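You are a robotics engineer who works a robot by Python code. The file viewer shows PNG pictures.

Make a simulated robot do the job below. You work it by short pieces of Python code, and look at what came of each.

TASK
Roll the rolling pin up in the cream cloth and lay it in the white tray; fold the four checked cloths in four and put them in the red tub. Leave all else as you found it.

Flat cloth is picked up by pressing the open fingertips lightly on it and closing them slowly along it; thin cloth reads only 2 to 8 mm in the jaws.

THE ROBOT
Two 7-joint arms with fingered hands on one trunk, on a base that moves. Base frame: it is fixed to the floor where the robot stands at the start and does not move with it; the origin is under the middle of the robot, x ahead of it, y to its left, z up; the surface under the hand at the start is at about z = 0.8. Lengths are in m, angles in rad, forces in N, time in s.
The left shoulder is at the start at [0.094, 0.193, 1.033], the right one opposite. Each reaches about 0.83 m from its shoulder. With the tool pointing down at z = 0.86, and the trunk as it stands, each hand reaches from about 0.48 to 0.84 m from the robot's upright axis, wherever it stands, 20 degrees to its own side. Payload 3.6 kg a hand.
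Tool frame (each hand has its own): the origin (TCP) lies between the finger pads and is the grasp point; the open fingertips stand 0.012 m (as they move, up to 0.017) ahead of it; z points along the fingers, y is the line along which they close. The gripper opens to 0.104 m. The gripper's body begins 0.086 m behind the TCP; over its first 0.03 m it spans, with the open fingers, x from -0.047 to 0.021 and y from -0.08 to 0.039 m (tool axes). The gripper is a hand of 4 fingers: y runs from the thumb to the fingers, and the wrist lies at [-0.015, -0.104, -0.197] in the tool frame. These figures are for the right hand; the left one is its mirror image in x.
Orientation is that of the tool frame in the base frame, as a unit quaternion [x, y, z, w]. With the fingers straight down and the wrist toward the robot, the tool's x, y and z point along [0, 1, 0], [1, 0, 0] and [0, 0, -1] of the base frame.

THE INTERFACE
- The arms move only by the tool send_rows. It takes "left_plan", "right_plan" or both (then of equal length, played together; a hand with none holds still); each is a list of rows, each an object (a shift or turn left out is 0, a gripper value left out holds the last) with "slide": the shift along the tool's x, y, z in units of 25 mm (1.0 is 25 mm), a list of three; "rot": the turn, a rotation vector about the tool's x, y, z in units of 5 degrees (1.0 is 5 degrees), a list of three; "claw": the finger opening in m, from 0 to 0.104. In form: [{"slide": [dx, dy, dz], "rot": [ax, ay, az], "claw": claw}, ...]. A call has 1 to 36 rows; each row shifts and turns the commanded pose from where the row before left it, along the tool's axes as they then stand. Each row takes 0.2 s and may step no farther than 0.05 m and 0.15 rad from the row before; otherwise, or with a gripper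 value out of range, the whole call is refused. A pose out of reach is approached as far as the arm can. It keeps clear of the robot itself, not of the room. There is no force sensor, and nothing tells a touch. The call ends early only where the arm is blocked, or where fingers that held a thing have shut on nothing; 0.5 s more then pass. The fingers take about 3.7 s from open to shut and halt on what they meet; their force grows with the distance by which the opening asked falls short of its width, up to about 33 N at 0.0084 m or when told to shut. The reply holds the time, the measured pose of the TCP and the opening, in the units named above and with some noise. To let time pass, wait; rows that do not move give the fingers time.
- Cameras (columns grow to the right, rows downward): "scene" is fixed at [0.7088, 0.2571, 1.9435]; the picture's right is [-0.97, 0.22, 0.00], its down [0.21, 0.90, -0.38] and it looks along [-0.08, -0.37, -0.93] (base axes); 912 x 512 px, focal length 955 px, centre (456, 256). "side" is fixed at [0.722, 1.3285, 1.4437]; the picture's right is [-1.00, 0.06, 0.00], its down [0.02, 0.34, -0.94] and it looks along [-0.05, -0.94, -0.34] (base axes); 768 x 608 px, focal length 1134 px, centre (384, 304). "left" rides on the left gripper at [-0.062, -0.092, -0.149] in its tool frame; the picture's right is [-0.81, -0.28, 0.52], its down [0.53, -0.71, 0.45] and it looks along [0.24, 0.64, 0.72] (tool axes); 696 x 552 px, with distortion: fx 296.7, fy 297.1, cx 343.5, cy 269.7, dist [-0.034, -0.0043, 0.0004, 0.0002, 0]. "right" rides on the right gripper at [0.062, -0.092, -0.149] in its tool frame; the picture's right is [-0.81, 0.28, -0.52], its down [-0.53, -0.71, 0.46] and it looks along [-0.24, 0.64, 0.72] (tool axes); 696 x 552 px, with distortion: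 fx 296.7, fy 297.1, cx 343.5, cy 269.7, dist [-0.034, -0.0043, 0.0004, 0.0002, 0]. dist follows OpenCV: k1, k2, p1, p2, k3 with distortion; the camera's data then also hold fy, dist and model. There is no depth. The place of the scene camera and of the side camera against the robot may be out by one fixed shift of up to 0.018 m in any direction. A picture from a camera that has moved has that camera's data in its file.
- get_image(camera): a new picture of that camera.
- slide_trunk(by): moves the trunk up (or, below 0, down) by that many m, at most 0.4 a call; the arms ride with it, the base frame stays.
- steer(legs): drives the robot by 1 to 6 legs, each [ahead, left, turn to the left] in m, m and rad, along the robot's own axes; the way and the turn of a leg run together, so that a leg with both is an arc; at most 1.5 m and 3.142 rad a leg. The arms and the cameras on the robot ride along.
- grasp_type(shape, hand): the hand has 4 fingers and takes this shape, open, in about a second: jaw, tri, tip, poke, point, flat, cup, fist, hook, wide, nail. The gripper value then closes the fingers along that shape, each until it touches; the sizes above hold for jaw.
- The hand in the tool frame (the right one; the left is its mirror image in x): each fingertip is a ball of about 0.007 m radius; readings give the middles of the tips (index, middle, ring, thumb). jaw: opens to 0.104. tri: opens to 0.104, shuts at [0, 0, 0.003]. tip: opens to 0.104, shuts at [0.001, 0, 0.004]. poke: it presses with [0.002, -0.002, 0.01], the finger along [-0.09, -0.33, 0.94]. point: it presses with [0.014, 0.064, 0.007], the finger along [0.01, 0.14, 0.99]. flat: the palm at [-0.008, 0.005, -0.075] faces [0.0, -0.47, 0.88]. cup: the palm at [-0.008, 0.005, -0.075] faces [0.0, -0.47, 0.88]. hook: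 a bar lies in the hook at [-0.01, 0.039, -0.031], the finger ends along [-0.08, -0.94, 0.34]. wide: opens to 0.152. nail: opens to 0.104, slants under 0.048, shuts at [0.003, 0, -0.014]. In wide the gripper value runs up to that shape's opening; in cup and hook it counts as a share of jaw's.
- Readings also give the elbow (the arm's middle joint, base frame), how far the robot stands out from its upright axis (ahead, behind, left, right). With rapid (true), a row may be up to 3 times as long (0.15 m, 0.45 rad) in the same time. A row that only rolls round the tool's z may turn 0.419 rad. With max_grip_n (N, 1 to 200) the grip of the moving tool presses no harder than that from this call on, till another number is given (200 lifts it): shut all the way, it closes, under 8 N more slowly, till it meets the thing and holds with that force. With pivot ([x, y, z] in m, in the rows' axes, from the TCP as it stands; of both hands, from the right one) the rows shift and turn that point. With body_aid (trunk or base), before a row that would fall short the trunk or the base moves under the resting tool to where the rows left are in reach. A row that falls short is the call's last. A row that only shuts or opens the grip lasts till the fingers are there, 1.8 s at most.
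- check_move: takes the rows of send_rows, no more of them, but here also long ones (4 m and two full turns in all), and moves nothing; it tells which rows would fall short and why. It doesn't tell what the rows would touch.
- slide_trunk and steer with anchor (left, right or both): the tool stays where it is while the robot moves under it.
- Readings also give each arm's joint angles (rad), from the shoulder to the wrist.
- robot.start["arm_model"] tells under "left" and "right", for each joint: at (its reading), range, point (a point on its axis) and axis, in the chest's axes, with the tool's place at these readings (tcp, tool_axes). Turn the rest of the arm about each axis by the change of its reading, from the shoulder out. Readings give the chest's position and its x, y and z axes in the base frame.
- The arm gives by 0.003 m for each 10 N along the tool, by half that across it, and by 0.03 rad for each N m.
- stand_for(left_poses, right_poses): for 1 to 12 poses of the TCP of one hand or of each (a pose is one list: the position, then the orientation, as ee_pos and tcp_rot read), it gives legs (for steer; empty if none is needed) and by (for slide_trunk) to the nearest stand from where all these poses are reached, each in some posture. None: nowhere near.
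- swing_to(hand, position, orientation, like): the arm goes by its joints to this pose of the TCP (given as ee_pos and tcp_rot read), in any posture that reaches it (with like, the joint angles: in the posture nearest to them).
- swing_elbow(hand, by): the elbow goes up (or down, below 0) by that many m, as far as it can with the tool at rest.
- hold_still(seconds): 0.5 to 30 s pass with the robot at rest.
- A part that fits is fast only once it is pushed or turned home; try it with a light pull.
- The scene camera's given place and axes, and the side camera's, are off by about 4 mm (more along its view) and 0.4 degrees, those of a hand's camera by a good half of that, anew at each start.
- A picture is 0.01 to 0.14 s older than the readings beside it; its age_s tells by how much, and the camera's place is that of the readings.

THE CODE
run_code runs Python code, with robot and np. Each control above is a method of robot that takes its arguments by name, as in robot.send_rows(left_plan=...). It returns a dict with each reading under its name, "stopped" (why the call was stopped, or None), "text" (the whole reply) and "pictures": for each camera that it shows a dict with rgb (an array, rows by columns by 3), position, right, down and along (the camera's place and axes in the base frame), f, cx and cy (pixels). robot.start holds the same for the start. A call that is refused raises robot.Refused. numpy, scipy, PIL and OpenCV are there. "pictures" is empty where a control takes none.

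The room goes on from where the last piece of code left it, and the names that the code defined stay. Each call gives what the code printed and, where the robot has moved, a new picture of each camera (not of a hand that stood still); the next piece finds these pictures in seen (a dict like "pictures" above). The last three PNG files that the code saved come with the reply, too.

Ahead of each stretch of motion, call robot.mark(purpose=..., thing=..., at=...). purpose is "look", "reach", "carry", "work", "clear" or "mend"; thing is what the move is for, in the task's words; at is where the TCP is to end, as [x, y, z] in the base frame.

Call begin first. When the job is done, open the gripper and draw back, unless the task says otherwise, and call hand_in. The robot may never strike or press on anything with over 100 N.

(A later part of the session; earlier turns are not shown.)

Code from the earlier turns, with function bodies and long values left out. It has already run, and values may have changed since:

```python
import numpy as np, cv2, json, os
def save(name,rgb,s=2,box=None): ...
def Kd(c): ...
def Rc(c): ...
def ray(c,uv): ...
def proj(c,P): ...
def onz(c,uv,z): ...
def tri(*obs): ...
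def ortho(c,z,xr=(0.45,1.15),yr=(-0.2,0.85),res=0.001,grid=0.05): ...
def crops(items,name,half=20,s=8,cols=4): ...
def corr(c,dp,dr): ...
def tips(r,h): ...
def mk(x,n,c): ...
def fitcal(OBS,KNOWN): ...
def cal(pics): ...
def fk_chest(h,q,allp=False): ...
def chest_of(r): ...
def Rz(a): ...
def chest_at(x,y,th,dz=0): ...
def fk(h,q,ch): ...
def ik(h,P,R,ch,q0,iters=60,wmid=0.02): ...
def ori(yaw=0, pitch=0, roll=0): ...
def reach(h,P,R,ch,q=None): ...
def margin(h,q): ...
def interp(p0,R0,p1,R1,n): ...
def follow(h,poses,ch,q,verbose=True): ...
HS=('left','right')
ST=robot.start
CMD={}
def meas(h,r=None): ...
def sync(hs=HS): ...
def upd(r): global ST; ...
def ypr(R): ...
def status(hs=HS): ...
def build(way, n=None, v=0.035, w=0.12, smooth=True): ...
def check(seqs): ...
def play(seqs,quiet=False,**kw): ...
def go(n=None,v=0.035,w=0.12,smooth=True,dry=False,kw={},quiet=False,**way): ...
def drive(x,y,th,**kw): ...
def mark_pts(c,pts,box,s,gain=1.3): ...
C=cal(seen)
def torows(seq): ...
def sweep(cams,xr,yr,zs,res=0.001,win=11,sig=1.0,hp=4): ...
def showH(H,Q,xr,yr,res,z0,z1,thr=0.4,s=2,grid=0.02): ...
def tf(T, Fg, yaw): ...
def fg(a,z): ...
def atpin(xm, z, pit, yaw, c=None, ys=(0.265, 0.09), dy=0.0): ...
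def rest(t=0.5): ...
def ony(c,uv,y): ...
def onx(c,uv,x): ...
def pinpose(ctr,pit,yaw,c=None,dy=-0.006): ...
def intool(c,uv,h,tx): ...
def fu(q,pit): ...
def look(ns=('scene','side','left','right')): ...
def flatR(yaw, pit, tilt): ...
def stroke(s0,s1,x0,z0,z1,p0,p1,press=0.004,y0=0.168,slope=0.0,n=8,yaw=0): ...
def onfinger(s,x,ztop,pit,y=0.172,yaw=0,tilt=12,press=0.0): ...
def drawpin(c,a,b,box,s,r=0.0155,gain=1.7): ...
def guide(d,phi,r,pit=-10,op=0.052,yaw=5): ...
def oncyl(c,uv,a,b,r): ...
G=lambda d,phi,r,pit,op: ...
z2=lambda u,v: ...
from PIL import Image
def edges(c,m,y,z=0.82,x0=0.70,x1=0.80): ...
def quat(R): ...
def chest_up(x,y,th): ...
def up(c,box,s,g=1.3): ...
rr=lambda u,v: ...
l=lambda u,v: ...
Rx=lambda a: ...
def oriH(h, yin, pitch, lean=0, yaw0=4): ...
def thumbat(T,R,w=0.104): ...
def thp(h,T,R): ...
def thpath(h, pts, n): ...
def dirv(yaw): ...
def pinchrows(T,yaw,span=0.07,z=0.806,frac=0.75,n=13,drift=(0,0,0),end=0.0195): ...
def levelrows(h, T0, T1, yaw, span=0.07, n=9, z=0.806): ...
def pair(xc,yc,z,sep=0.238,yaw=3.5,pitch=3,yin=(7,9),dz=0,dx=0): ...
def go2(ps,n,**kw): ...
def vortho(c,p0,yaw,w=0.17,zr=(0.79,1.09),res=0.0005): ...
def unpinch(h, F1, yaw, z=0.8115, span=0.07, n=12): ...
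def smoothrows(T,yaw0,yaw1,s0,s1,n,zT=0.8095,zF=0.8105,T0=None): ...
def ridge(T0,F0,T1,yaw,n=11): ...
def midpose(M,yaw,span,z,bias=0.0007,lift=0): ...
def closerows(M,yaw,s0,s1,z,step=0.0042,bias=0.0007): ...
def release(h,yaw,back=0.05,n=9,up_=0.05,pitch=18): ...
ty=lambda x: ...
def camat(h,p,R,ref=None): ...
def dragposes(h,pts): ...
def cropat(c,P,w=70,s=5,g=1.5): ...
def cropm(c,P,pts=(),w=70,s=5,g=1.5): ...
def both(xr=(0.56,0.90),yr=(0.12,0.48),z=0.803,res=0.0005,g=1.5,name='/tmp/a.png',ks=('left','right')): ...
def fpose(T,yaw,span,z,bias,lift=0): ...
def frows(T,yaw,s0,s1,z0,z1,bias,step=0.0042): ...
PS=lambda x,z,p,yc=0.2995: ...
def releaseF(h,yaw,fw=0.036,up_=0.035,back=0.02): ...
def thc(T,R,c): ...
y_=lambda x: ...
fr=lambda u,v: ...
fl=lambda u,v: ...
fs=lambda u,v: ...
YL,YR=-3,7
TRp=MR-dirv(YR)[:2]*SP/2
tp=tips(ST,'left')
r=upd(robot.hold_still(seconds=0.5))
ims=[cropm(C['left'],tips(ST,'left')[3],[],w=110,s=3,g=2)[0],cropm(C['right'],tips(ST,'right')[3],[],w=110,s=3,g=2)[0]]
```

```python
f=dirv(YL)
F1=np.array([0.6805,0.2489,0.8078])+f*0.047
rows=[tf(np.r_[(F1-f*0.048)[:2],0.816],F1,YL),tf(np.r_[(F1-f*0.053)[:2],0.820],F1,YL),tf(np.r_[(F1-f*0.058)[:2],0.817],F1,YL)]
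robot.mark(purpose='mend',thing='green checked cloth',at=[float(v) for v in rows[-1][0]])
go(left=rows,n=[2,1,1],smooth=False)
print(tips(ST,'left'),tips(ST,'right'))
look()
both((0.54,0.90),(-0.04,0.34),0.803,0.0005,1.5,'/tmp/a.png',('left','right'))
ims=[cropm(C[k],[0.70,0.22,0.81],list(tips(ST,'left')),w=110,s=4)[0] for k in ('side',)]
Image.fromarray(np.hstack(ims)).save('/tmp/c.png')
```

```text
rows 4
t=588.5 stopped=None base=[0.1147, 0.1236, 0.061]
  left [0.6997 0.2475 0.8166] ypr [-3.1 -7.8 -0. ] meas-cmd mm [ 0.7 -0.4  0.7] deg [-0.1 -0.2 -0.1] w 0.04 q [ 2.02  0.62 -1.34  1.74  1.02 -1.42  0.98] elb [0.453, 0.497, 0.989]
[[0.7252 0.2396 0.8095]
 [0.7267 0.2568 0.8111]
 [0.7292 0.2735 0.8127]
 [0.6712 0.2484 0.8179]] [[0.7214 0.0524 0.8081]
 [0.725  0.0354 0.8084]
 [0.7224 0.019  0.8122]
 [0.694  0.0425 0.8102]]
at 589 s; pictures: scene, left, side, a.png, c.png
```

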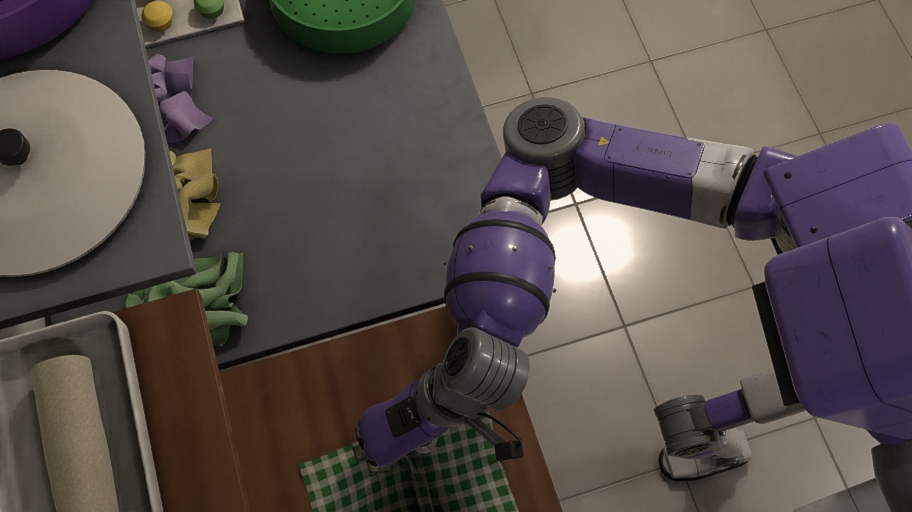

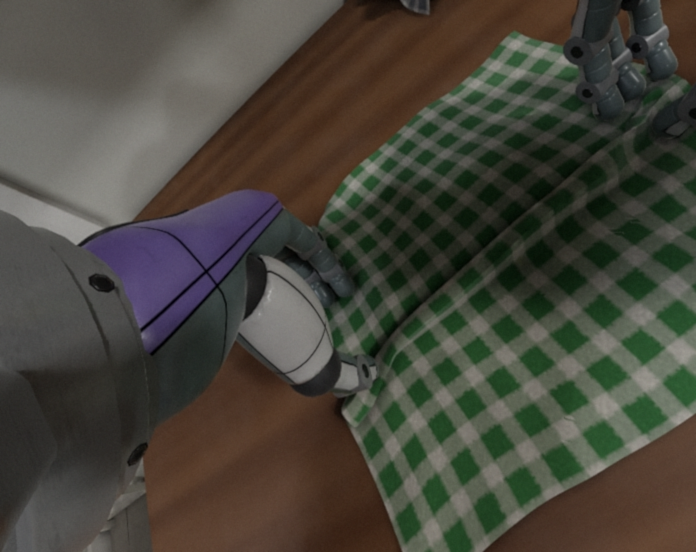

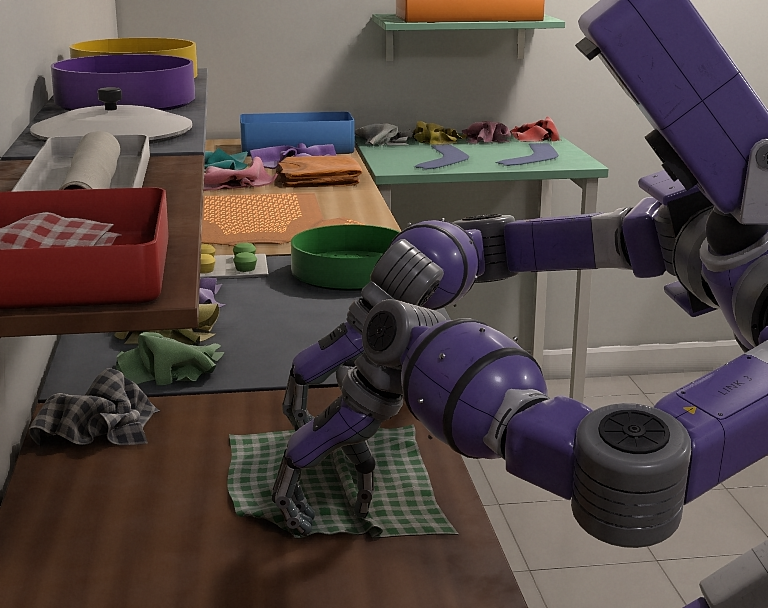

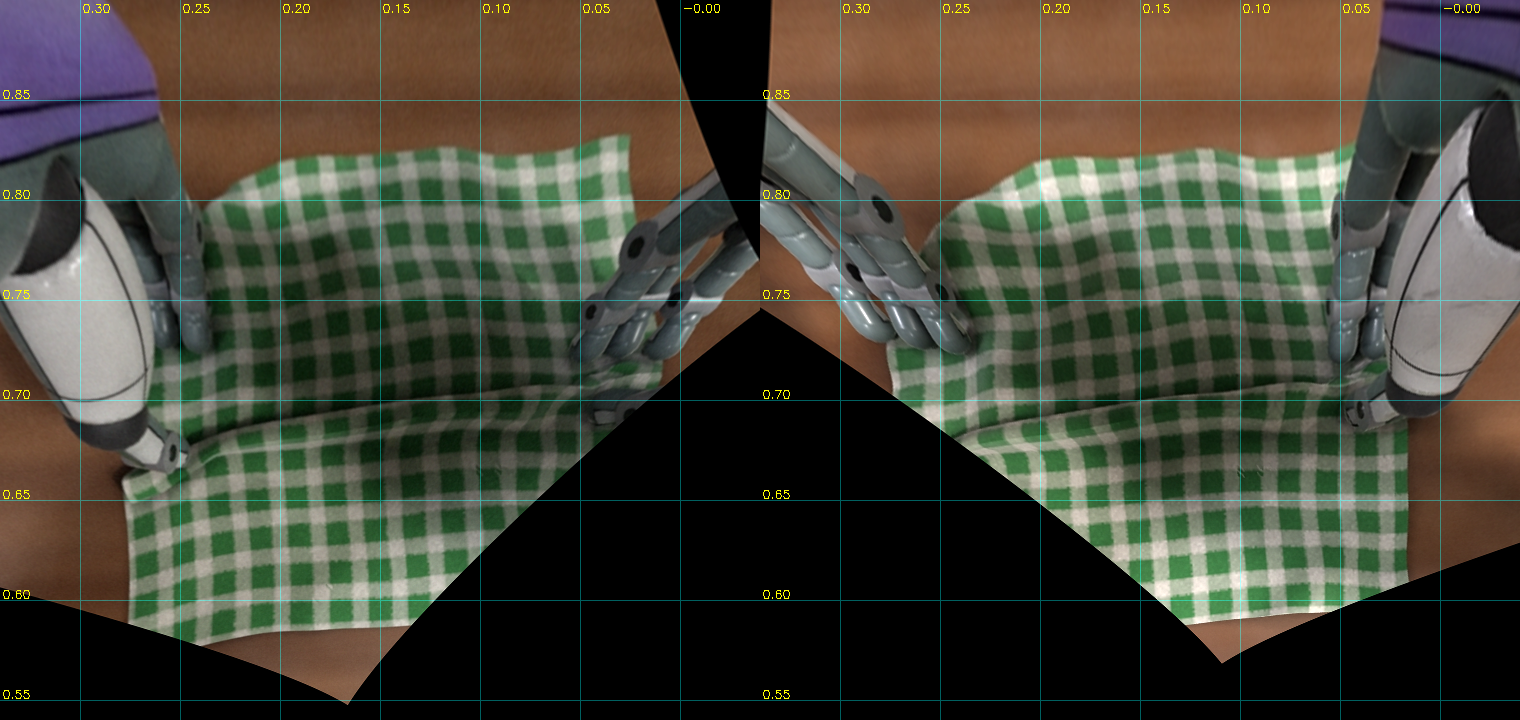

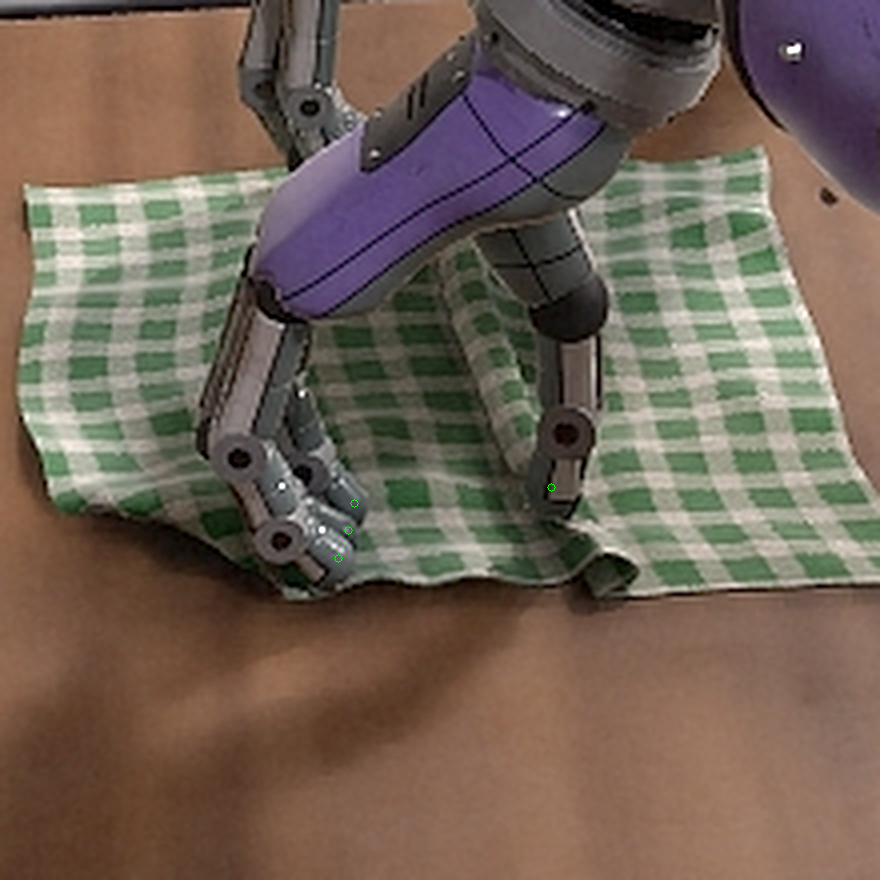

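```python
f=dirv(YL)
F1=np.array([0.6805,0.2489,0.8078])+f*0.047
T1=np.r_[(F1-f*0.058)[:2],0.817]
rows=[tf(T1+[0.002,0,0.007],F1,YL),tf(T1+[0.004,0,0.012],F1,YL)]
N=8
for i in range(1,N+1):
    t=i/N
    rows.append(tf(T1+[0.004+0.006*t,0,0.012-0.004*t],F1+f*0.036*t-[0,0,0.0003],YL))
robot.mark(purpose='mend',thing='green checked cloth',at=[float(v) for v in rows[-1][0]])
go(left=rows,n=[1]*len(rows),smooth=False)
print(tips(ST,'left'),tips(ST,'right'))
look()
both((0.54,0.90),(-0.04,0.34),0.803,0.0005,1.5,'/tmp/a.png',('left','right'))
ims=[cropm(C[k],[0.70,0.22,0.81],list(tips(ST,'left')),w=130,s=4)[0] for k in ('side',)]
Image.fromarray(np.hstack(ims)).save('/tmp/c.png')
```

```text
rows 10
t=591.4 stopped=None base=[0.1147, 0.1236, 0.061]
  left [0.7227 0.2463 0.8219] ypr [ -3.  -10.7  -0.1] meas-cmd mm [ 0.6 -0.7  2.2] deg [-0.1 -0.4 -0. ] w 0.0748 q [ 2.06  0.55 -1.35  1.57  1.09 -1.42  0.89] elb [0.466, 0.478, 0.997]
[[0.7666 0.238  0.81  ]
 [0.7672 0.2548 0.809 ]
 [0.7656 0.272  0.8136]
 [0.6795 0.2488 0.8268]] [[0.7209 0.0521 0.8092]
 [0.7247 0.0353 0.8084]
 [0.7209 0.0187 0.8118]
 [0.6937 0.0424 0.8102]]
at 591 s; pictures: scene, left, side, a.png, c.png
```

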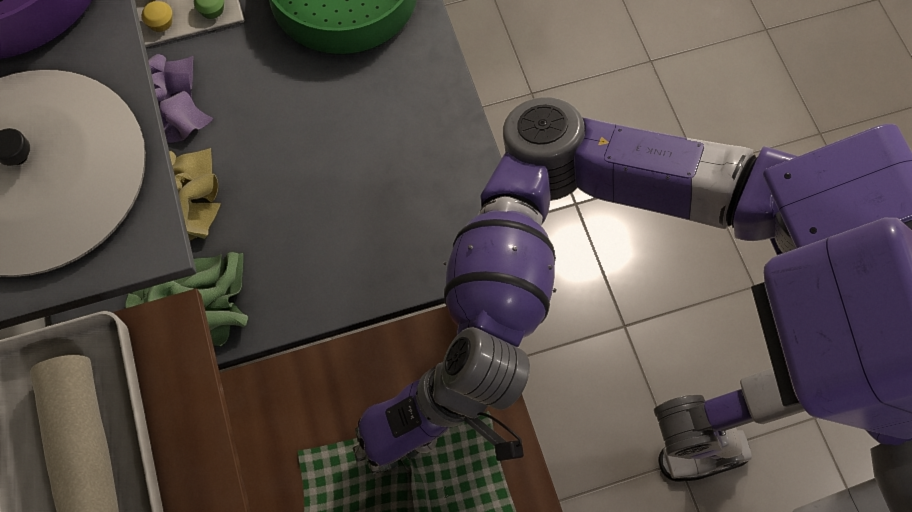

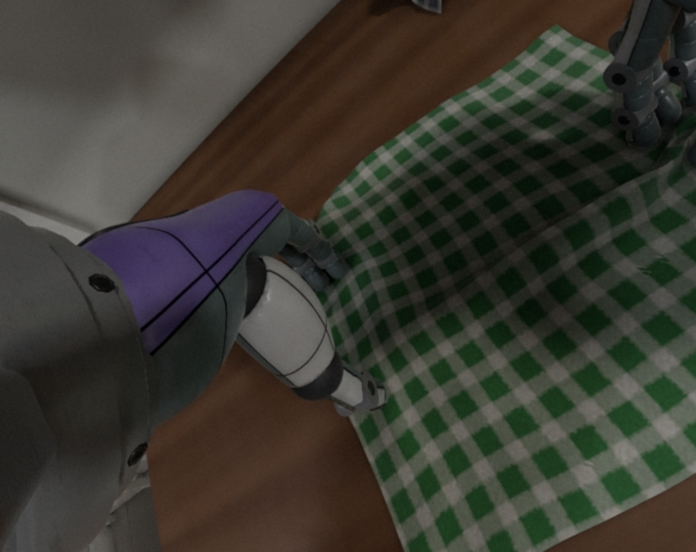

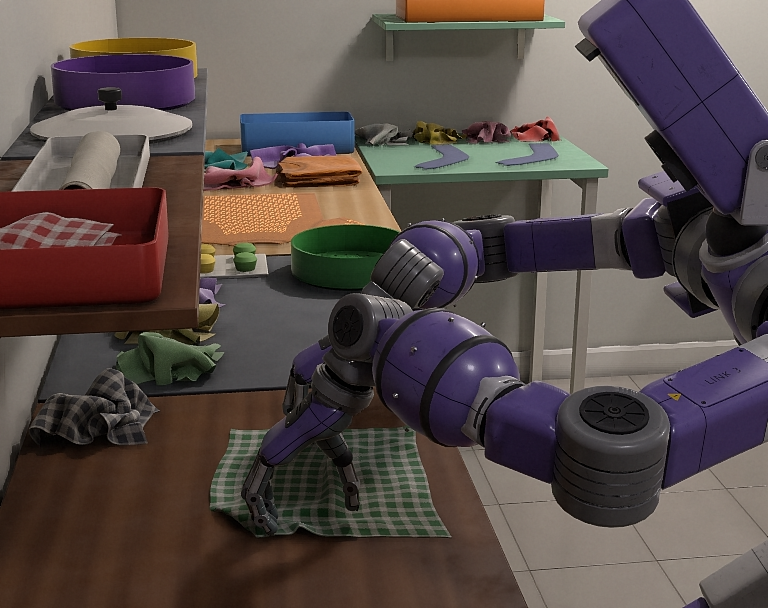

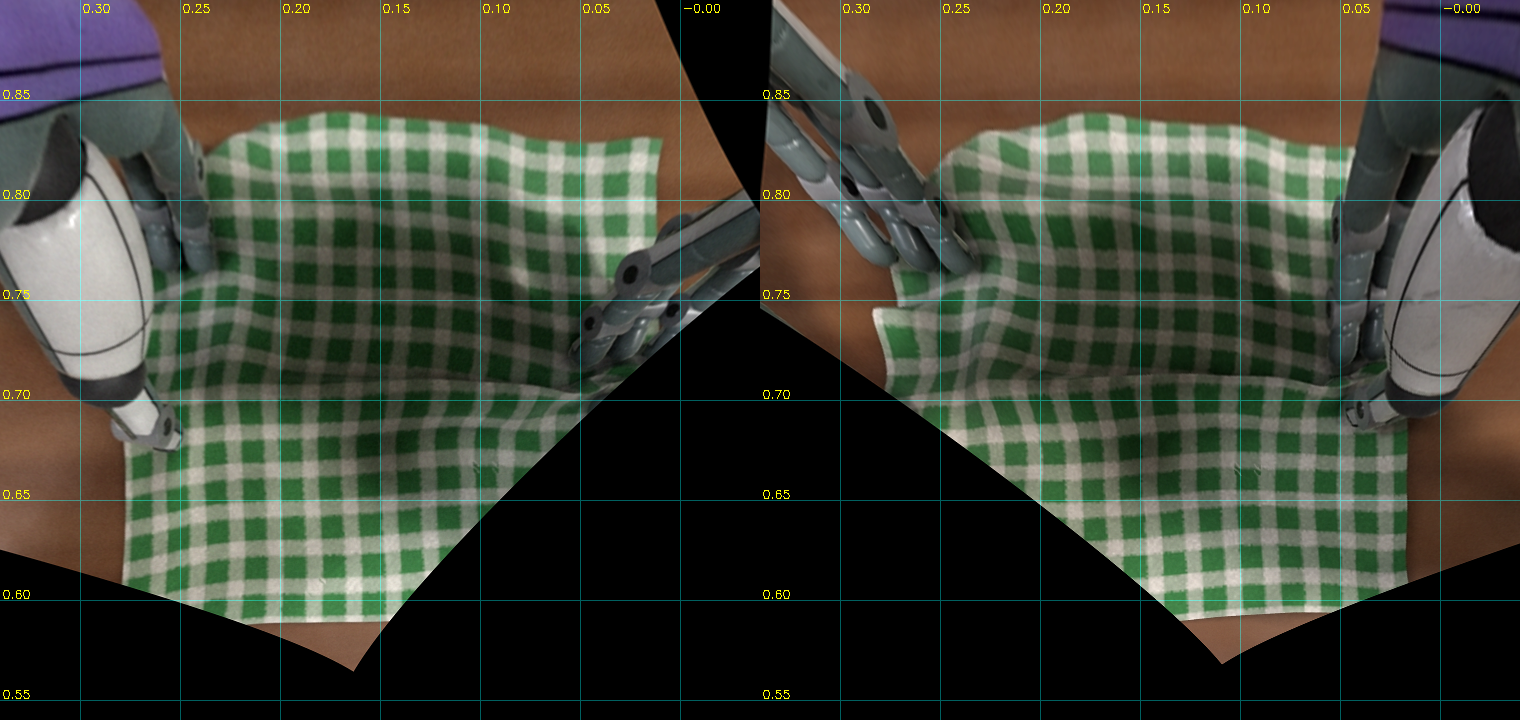

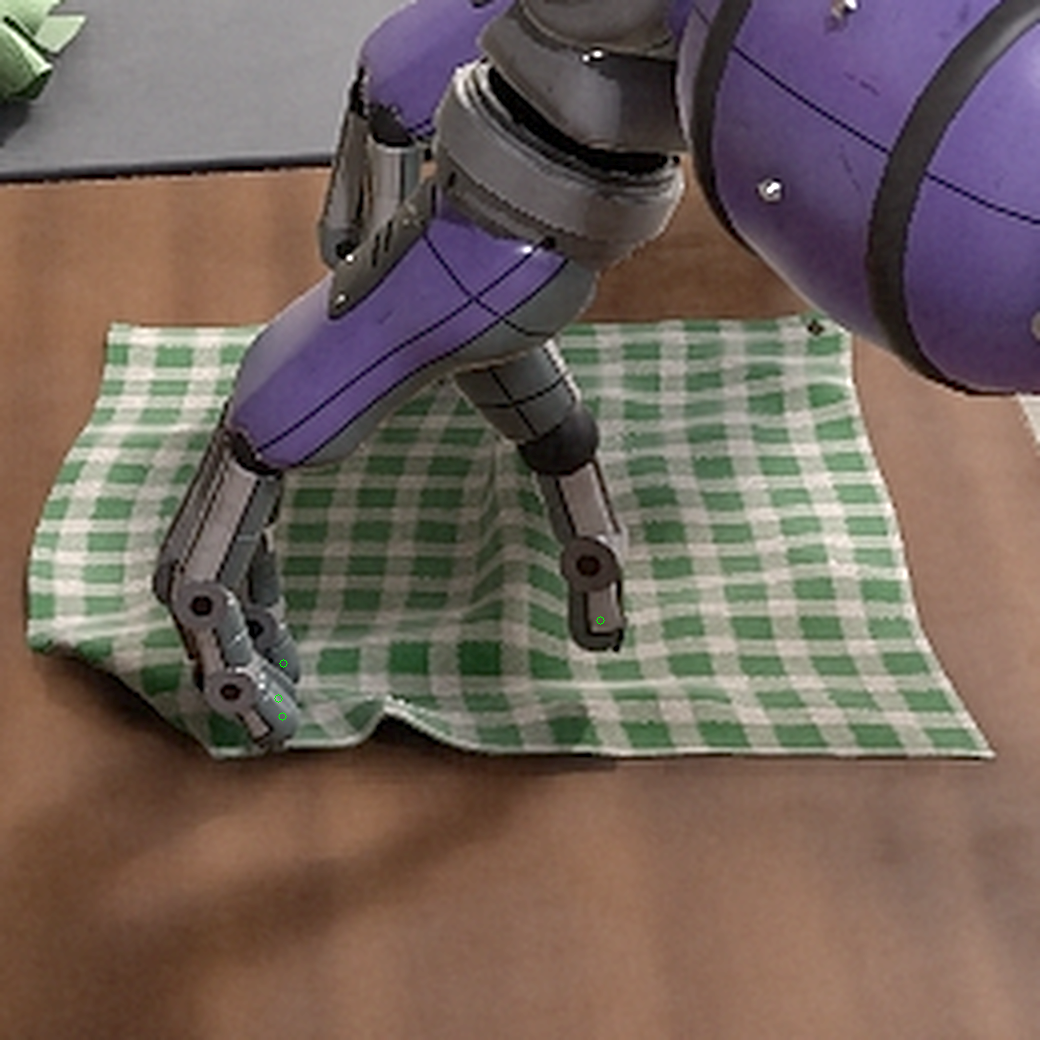

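```python
def crow(T0,yaw,s0,s1,adv,zt,zf,n,zt1=None,zf1=None):
    # thumb advances by adv while the span goes from s0 to s1
    f=dirv(yaw);out=[];zt1=zt if zt1 is None else zt1;zf1=zf if zf1 is None else zf1
    for i in range(n+1):
        t=i/n;T=np.array([T0[0],T0[1],0])+f*adv*t;F=T+f*(s0+(s1-s0)*t)
        out.append(tf(T+[0,0,zt+(zt1-zt)*t],F+[0,0,zf+(zf1-zf)*t],yaw))
    return out
N=13
Lr=crow([0.682,0.2485],YL,0.073,0.0195,0.023,0.8083,0.8078,N,0.8086,0.8084)
f=dirv(YL)
pre=tf([0.681,0.2485,0.822],np.array([0.682,0.2485,0.817])+f*0.078,YL)
Rr=crow(TRp,YR,0.042,0.0195,0.012,0.80715,0.80665,6,0.8083,0.8078)
Rall=[Rr[0]]*(2+N-6)+Rr[1:]
Lall=[pre]+Lr
print(len(Lall),len(Rall))
robot.mark(purpose='reach',thing='green checked cloth',at=[float(v) for v in Lall[-1][0]])
go(left=Lall,right=Rall,n=[2,3]+[1]*N,smooth=False)
print(tips(ST,'left'),tips(ST,'right'))
look()
both((0.54,0.90),(-0.04,0.34),0.803,0.0005,1.5,'/tmp/a.png',('left','right'))
ims=[cropm(C[k],[0.70,0.22,0.81],list(tips(ST,'left')),w=130,s=4)[0] for k in ('side',)]
Image.fromarray(np.hstack(ims)).save('/tmp/c.png')
```

```text
15 15
rows 18
t=596.8 stopped=None base=[0.1148, 0.1236, 0.061]
  left [0.7162 0.247  0.8123] ypr [-2.9  2.6 -0.1] meas-cmd mm [1.6 0.2 0.3] deg [-0.1 -0.3  0.1] w 0.0081 q [ 1.98  0.66 -1.37  1.83  0.82 -1.32  1.07] elb [0.444, 0.508, 0.978]
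  right [0.7086 0.0448 0.8119] ypr [ 7.3  1.5 -0.1] meas-cmd mm [0.3 0.  0.4] deg [-0.1 -0.1  0.3] w 0.0062 q [ 1.89  0.74 -1.26  1.93 -2.34  1.41 -2.08] elb [0.471, -0.238, 0.963]
[[0.7279 0.24   0.8099]
 [0.7257 0.2582 0.8118]
 [0.7269 0.2747 0.8117]
 [0.7153 0.2452 0.8131]] [[0.7177 0.0512 0.8088]
 [0.7183 0.0348 0.8088]
 [0.7182 0.0186 0.8111]
 [0.7057 0.0441 0.8127]]
at 597 s; pictures: scene, right, left, side, a.png, c.png
```

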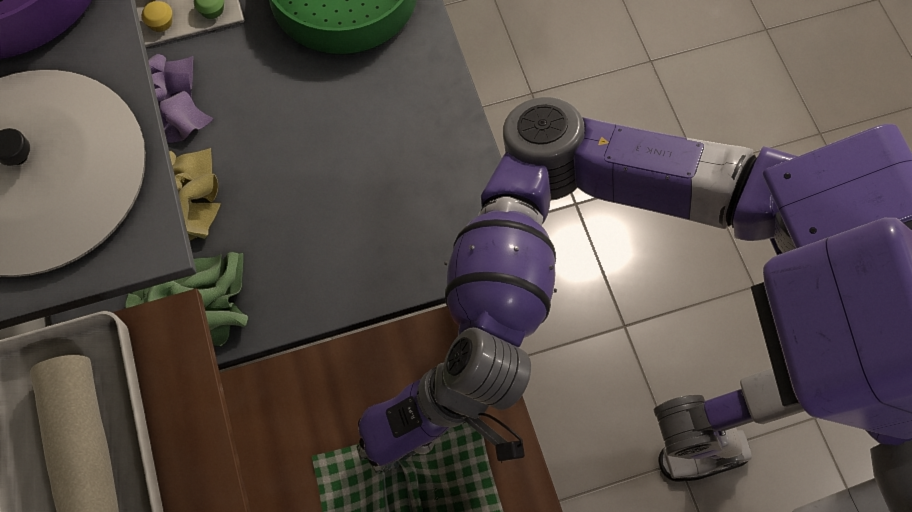

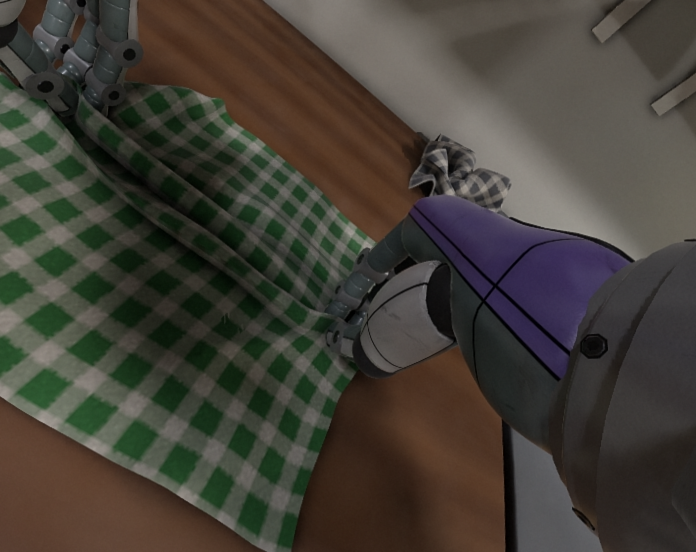

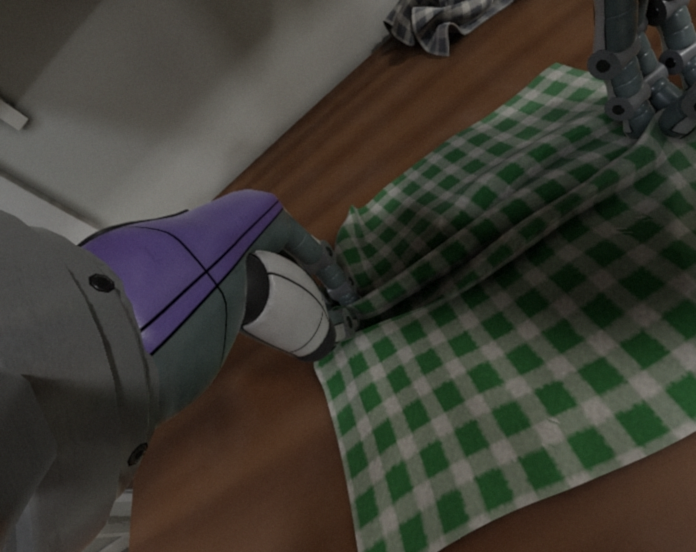

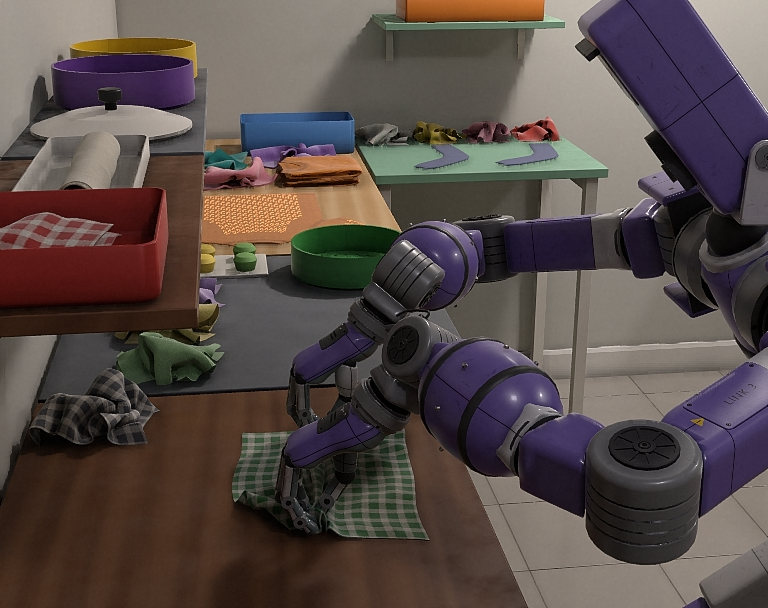

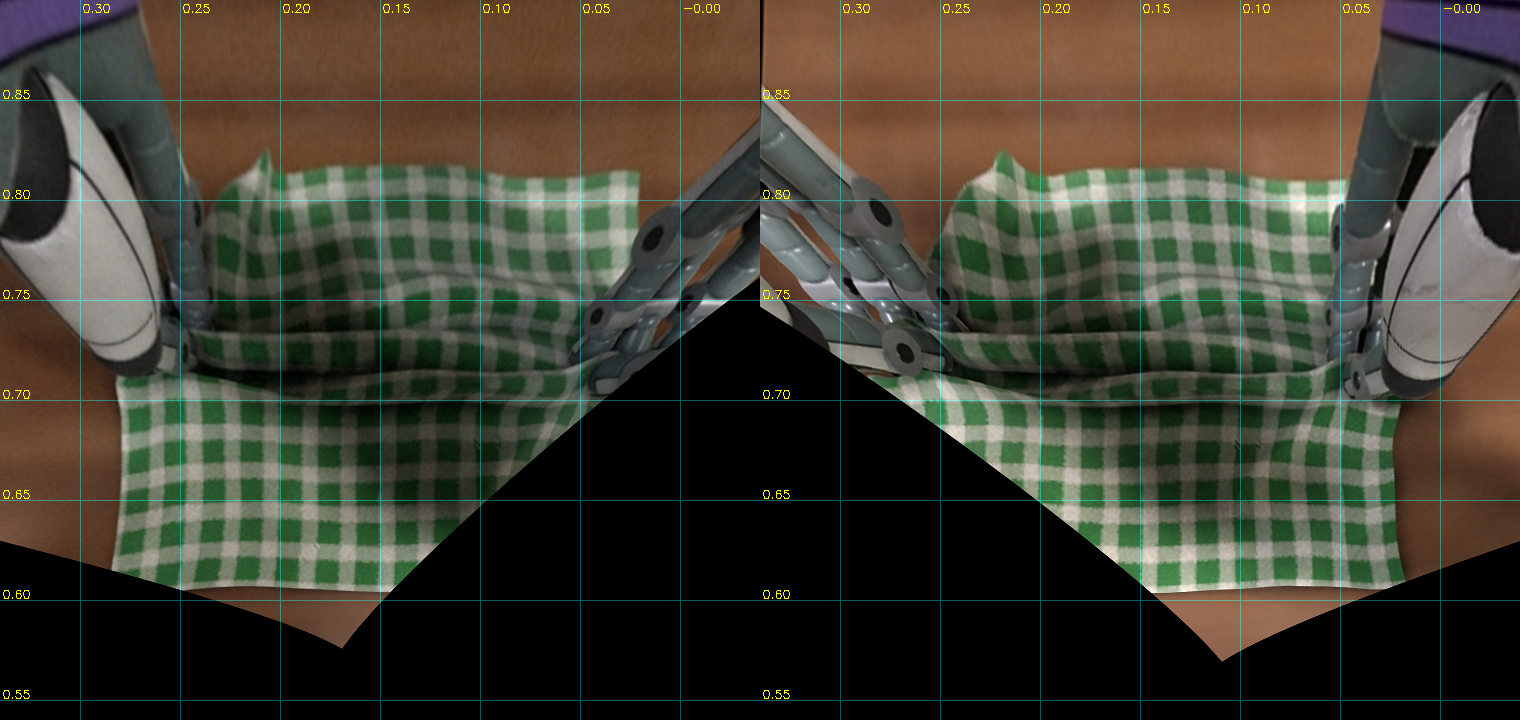

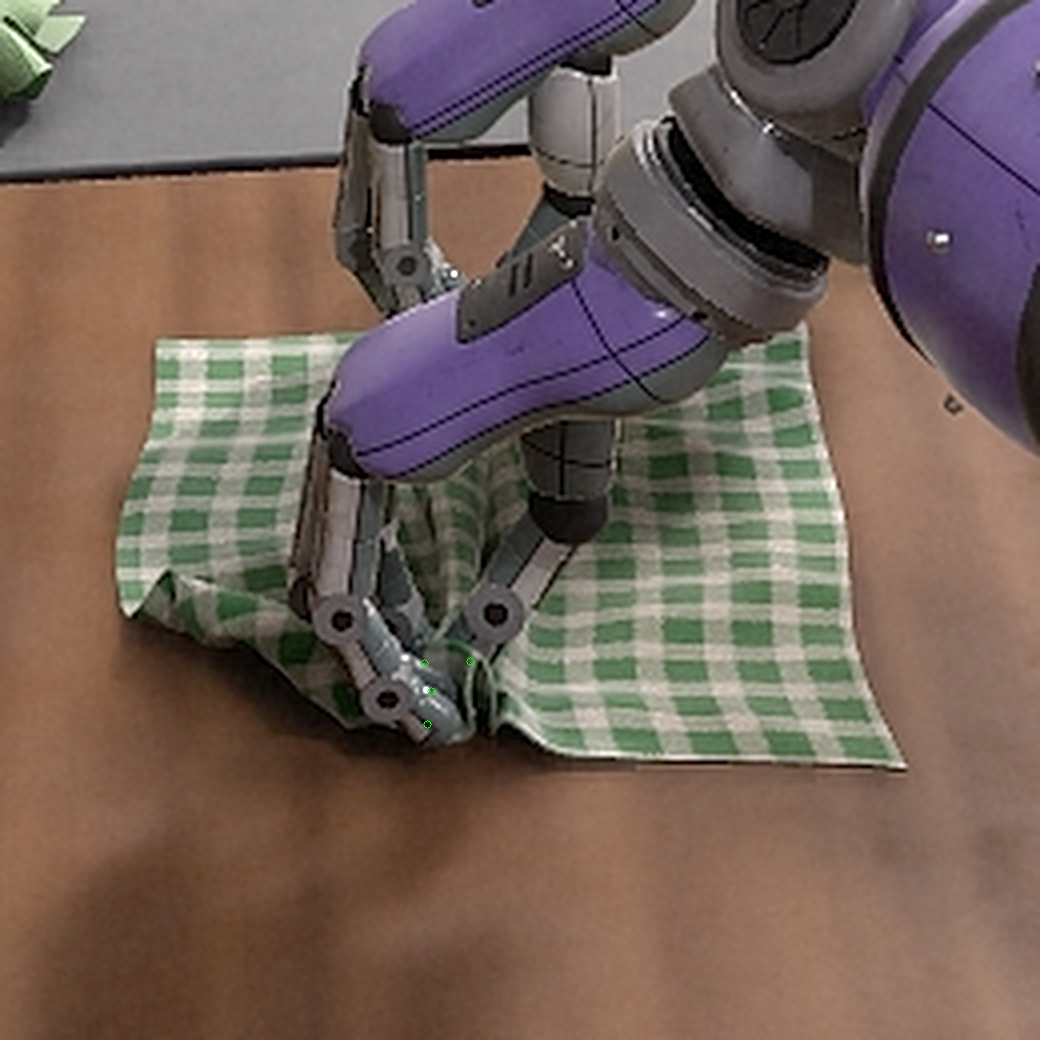

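```python
pl,Rl=CMD['left'];pr,Rr_=CMD['right']
robot.mark(purpose='work',thing='green checked cloth',at=[0.71,0.247,0.945])
go(left=[(pl,Rl,0.0)],right=[(pr,Rr_,0.0)],n=[1],smooth=False,kw=dict(max_grip_n=12))
sep=float(np.linalg.norm((pl-pr)[:2]));yc=float((pl[1]+pr[1])/2);xc=float((pl[0]+pr[0])/2)
yaw=float(np.degrees(np.arctan2(-(pl[0]-pr[0]),pl[1]-pr[1])));print(sep,xc,yc,yaw)
PS=lambda x,z,p,yc=yc,yw=1.0,s=sep: pair(x,yc,z,s,yw,p,(3,5))
go2([PS(xc,0.832,2,yw=yaw+1),PS(xc,0.895,3,yw=0,s=sep+0.002),PS(xc,0.945,4,yw=1,s=sep+0.003)],[3,5,5])
look()
ims=[cropm(C['side'],[0.71,0.17,0.89],[],w=130,s=4)[0]]
Image.fromarray(np.hstack(ims)).save('/tmp/c.png')
Image.fromarray(np.clip(np.hstack([C['left']['rgb'],C['right']['rgb']])*1.5,0,255).astype(np.uint8)).save('/tmp/b.png')
```

```text
rows 1
t=598.0 stopped=None base=[0.1147, 0.1236, 0.061]
  left [0.7159 0.2462 0.8134] ypr [-3.2  2.7 -0.2] meas-cmd mm [ 1.3 -0.6  1.4] deg [-0.2 -0.4 -0.2] w 0.0033 q [ 1.98  0.66 -1.36  1.83  0.82 -1.32  1.07] elb [0.444, 0.508, 0.978]
  right [0.7091 0.0451 0.8128] ypr [ 7.3  1.5 -0.1] meas-cmd mm [0.8 0.3 1.3] deg [-0.1 -0.1  0.3] w 0.0022 q [ 1.89  0.74 -1.26  1.93 -2.34  1.41 -2.08] elb [0.471, -0.237, 0.964]
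0.20213831259147008 0.7114190578552904 0.14577312806001522 -1.7844986582921027
rows 13
t=601.0 stopped=None base=[0.1147, 0.1236, 0.061]
  left [0.7103 0.2483 0.9433] ypr [-2.   4.1 -0. ] meas-cmd mm [ 0.7 -0.  -1.7] deg [-0.  -0.1 -0. ] w 0.0031 q [ 2.22  0.64 -1.26  1.83  1.04 -1.52  1.02] elb [0.452, 0.504, 1.043]
  right [0.7135 0.0433 0.9438] ypr [ 5.9  4.1 -0.3] meas-cmd mm [ 0.3  0.1 -1.2] deg [-0.3 -0.2 -0.1] w 0.002 q [ 2.13  0.7  -1.13  1.9  -2.15  1.61 -2.13] elb [0.487, -0.227, 1.023]
at 602 s; pictures: scene, right, left, side, c.png, b.png
```

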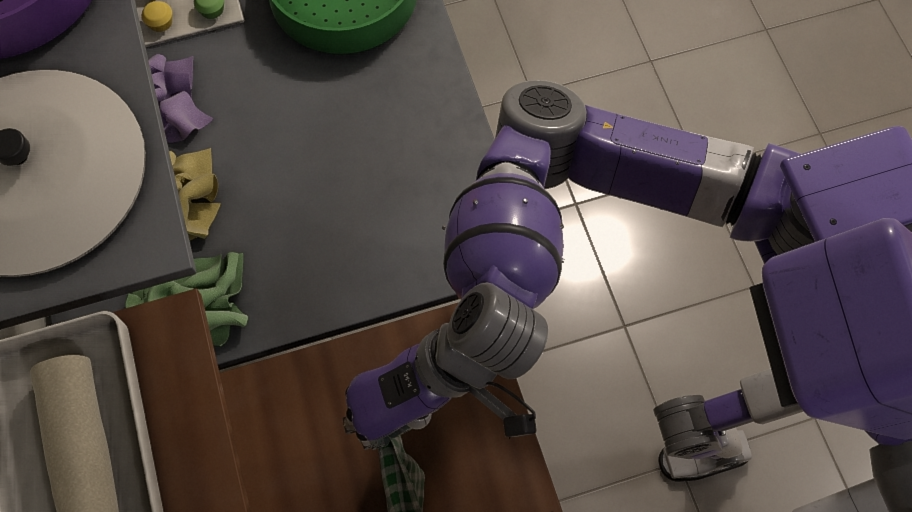

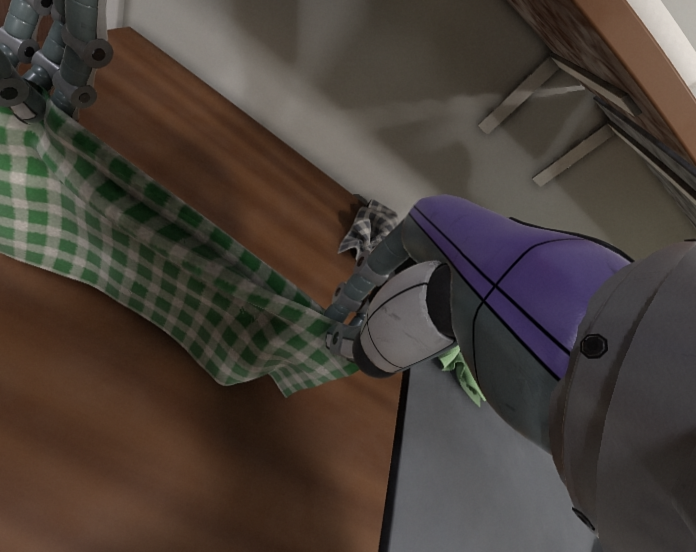

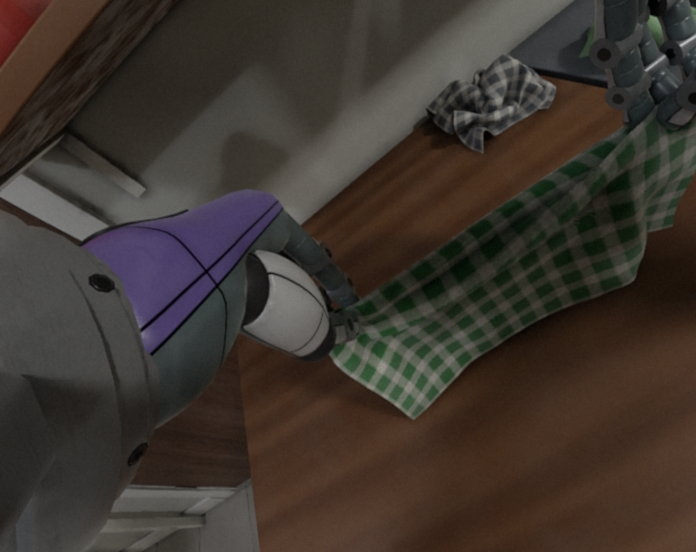

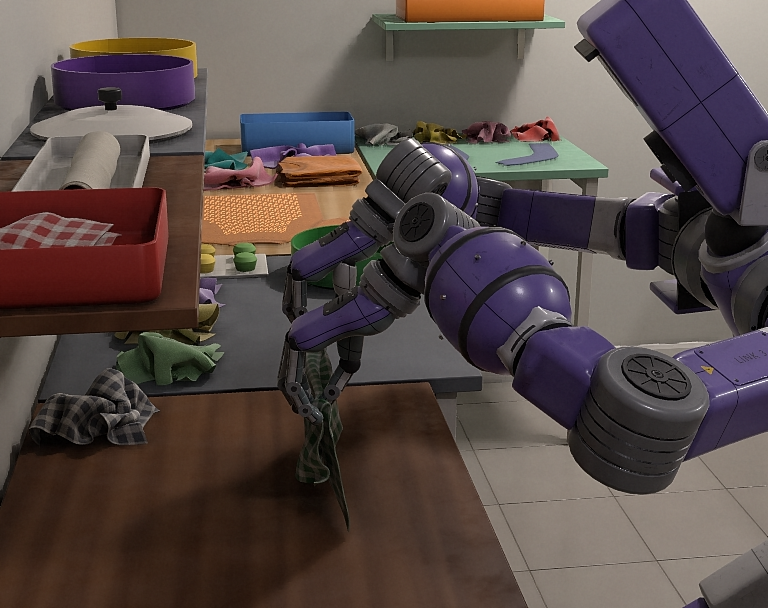

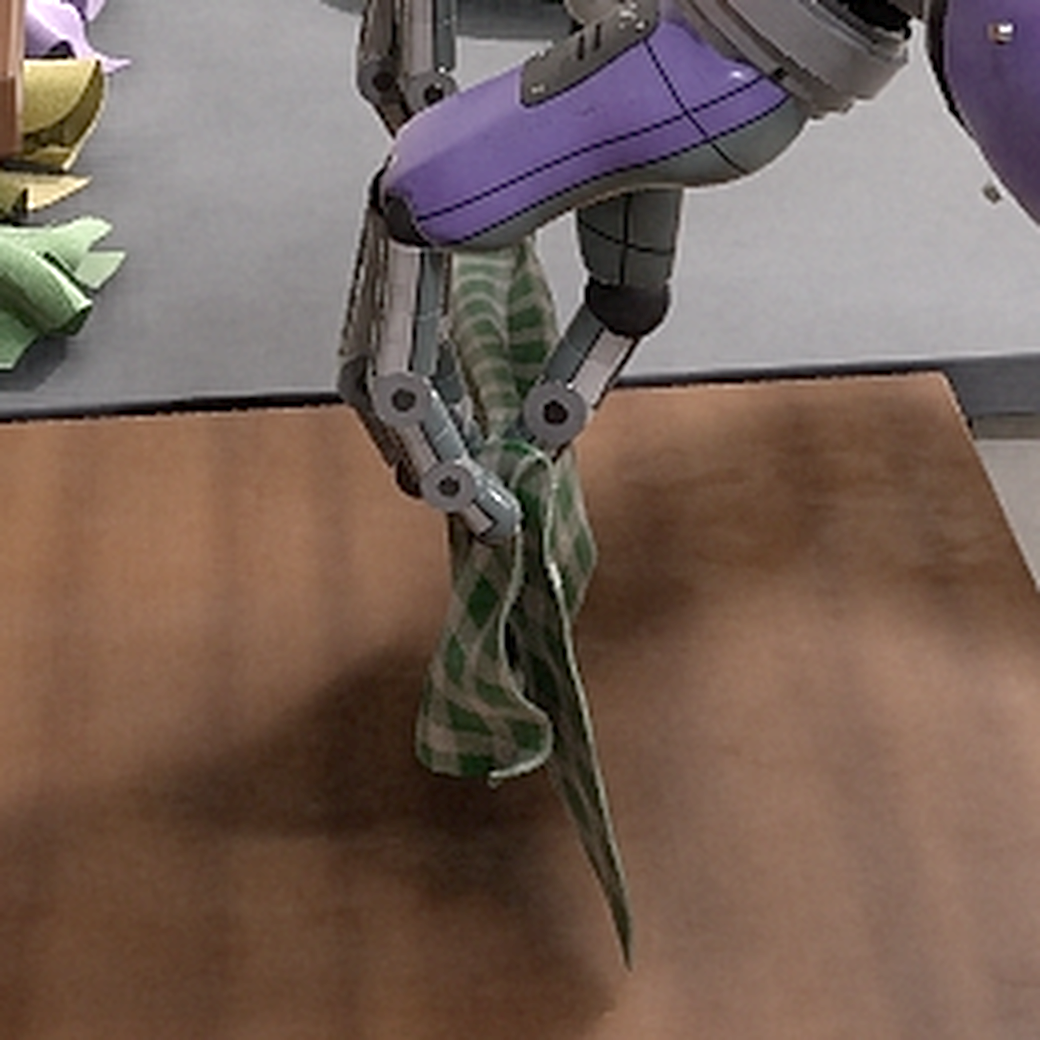

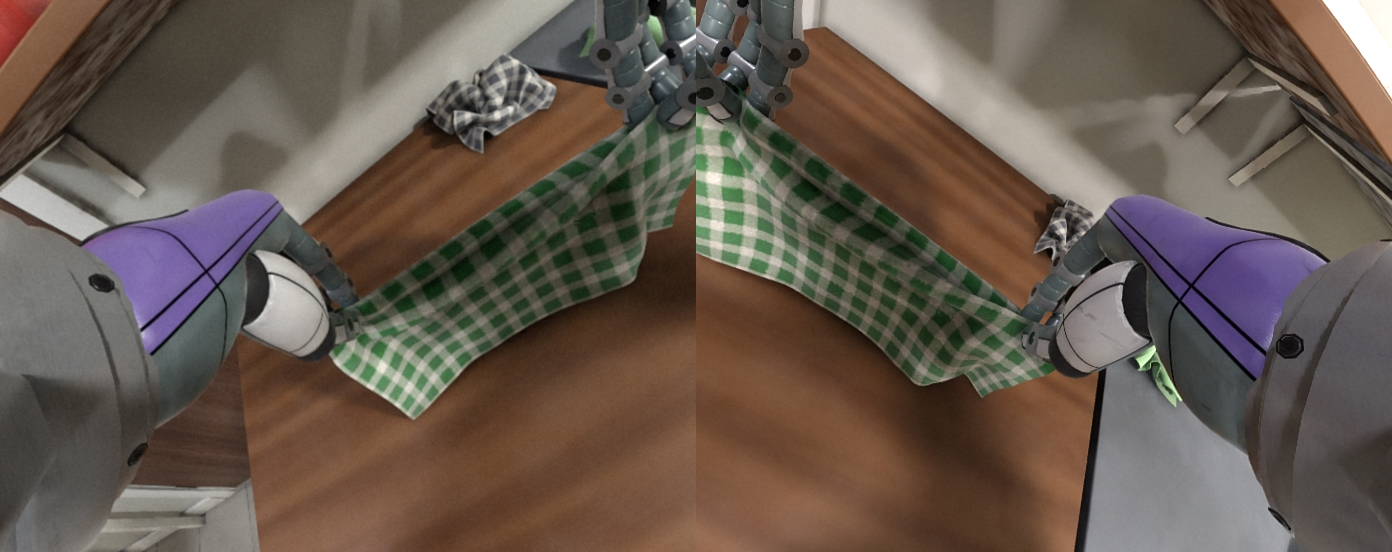

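```python
im,o=cropm(C['side'],[0.71,0.17,0.89],[],w=130,s=4)
S=lambda u,v:(o[0]+u/4-0.5,o[1]+v/4-0.5)
print('NL',tri((C['left'],(414,418)),(C['side'],S(630,968))))
print('NR',tri((C['right'],(286,397)),(C['left'],(673,229))))
for uv in [(520,440),(490,783),(550,730),(418,755)]:
    o_,v_=ray(C['side'],S(*uv))
    print(uv,[ (o_+v_*(y-o_[1])/v_[1]).round(3).tolist() for y in (0.28,0.25,0.22)])
# unwrap the hanging sheet on the vertical plane
def vortho(c,x,yr=(-0.02,0.32),zr=(0.79,0.98),res=0.0005,g=1.8):
    zs=np.arange(zr[1],zr[0],-res);ys=np.arange(yr[1],yr[0],-res)
    Z,Y=np.meshgrid(zs,ys,indexing='ij')
    uv=proj(c,np.stack([np.full(Z.size,x),Y.ravel(),Z.ravel()],1)).astype(np.float32)
    return np.clip(cv2.remap(np.ascontiguousarray(c['rgb']),uv[:,0].reshape(Z.shape),uv[:,1].reshape(Z.shape),cv2.INTER_CUBIC)*g,0,255).astype(np.uint8)
Image.fromarray(np.hstack([vortho(C['left'],0.70),vortho(C['right'],0.70)])).save('/tmp/a.png')
Image.fromarray(cropm(C['side'],[0.71,0.26,0.88],[],w=75,s=7,g=2.4)[0]).save('/tmp/b.png')
```

```text
NL (array([0.6839, 0.2718, 0.8062]), array([0.0006, 0.0006]))
NR (array([0.7068, 0.0216, 0.8268]), array([0.0013, 0.0013]))
(520, 440) [[0.71, 0.28, 0.966], [0.71, 0.25, 0.952], [0.71, 0.22, 0.939]]
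(490, 783) [[0.72, 0.28, 0.868], [0.72, 0.25, 0.851], [0.72, 0.22, 0.835]]
(550, 730) [[0.704, 0.28, 0.883], [0.704, 0.25, 0.867], [0.703, 0.22, 0.851]]
(418, 755) [[0.738, 0.28, 0.877], [0.739, 0.25, 0.86], [0.74, 0.22, 0.844]]
at 602 s; pictures: a.png, b.png
```

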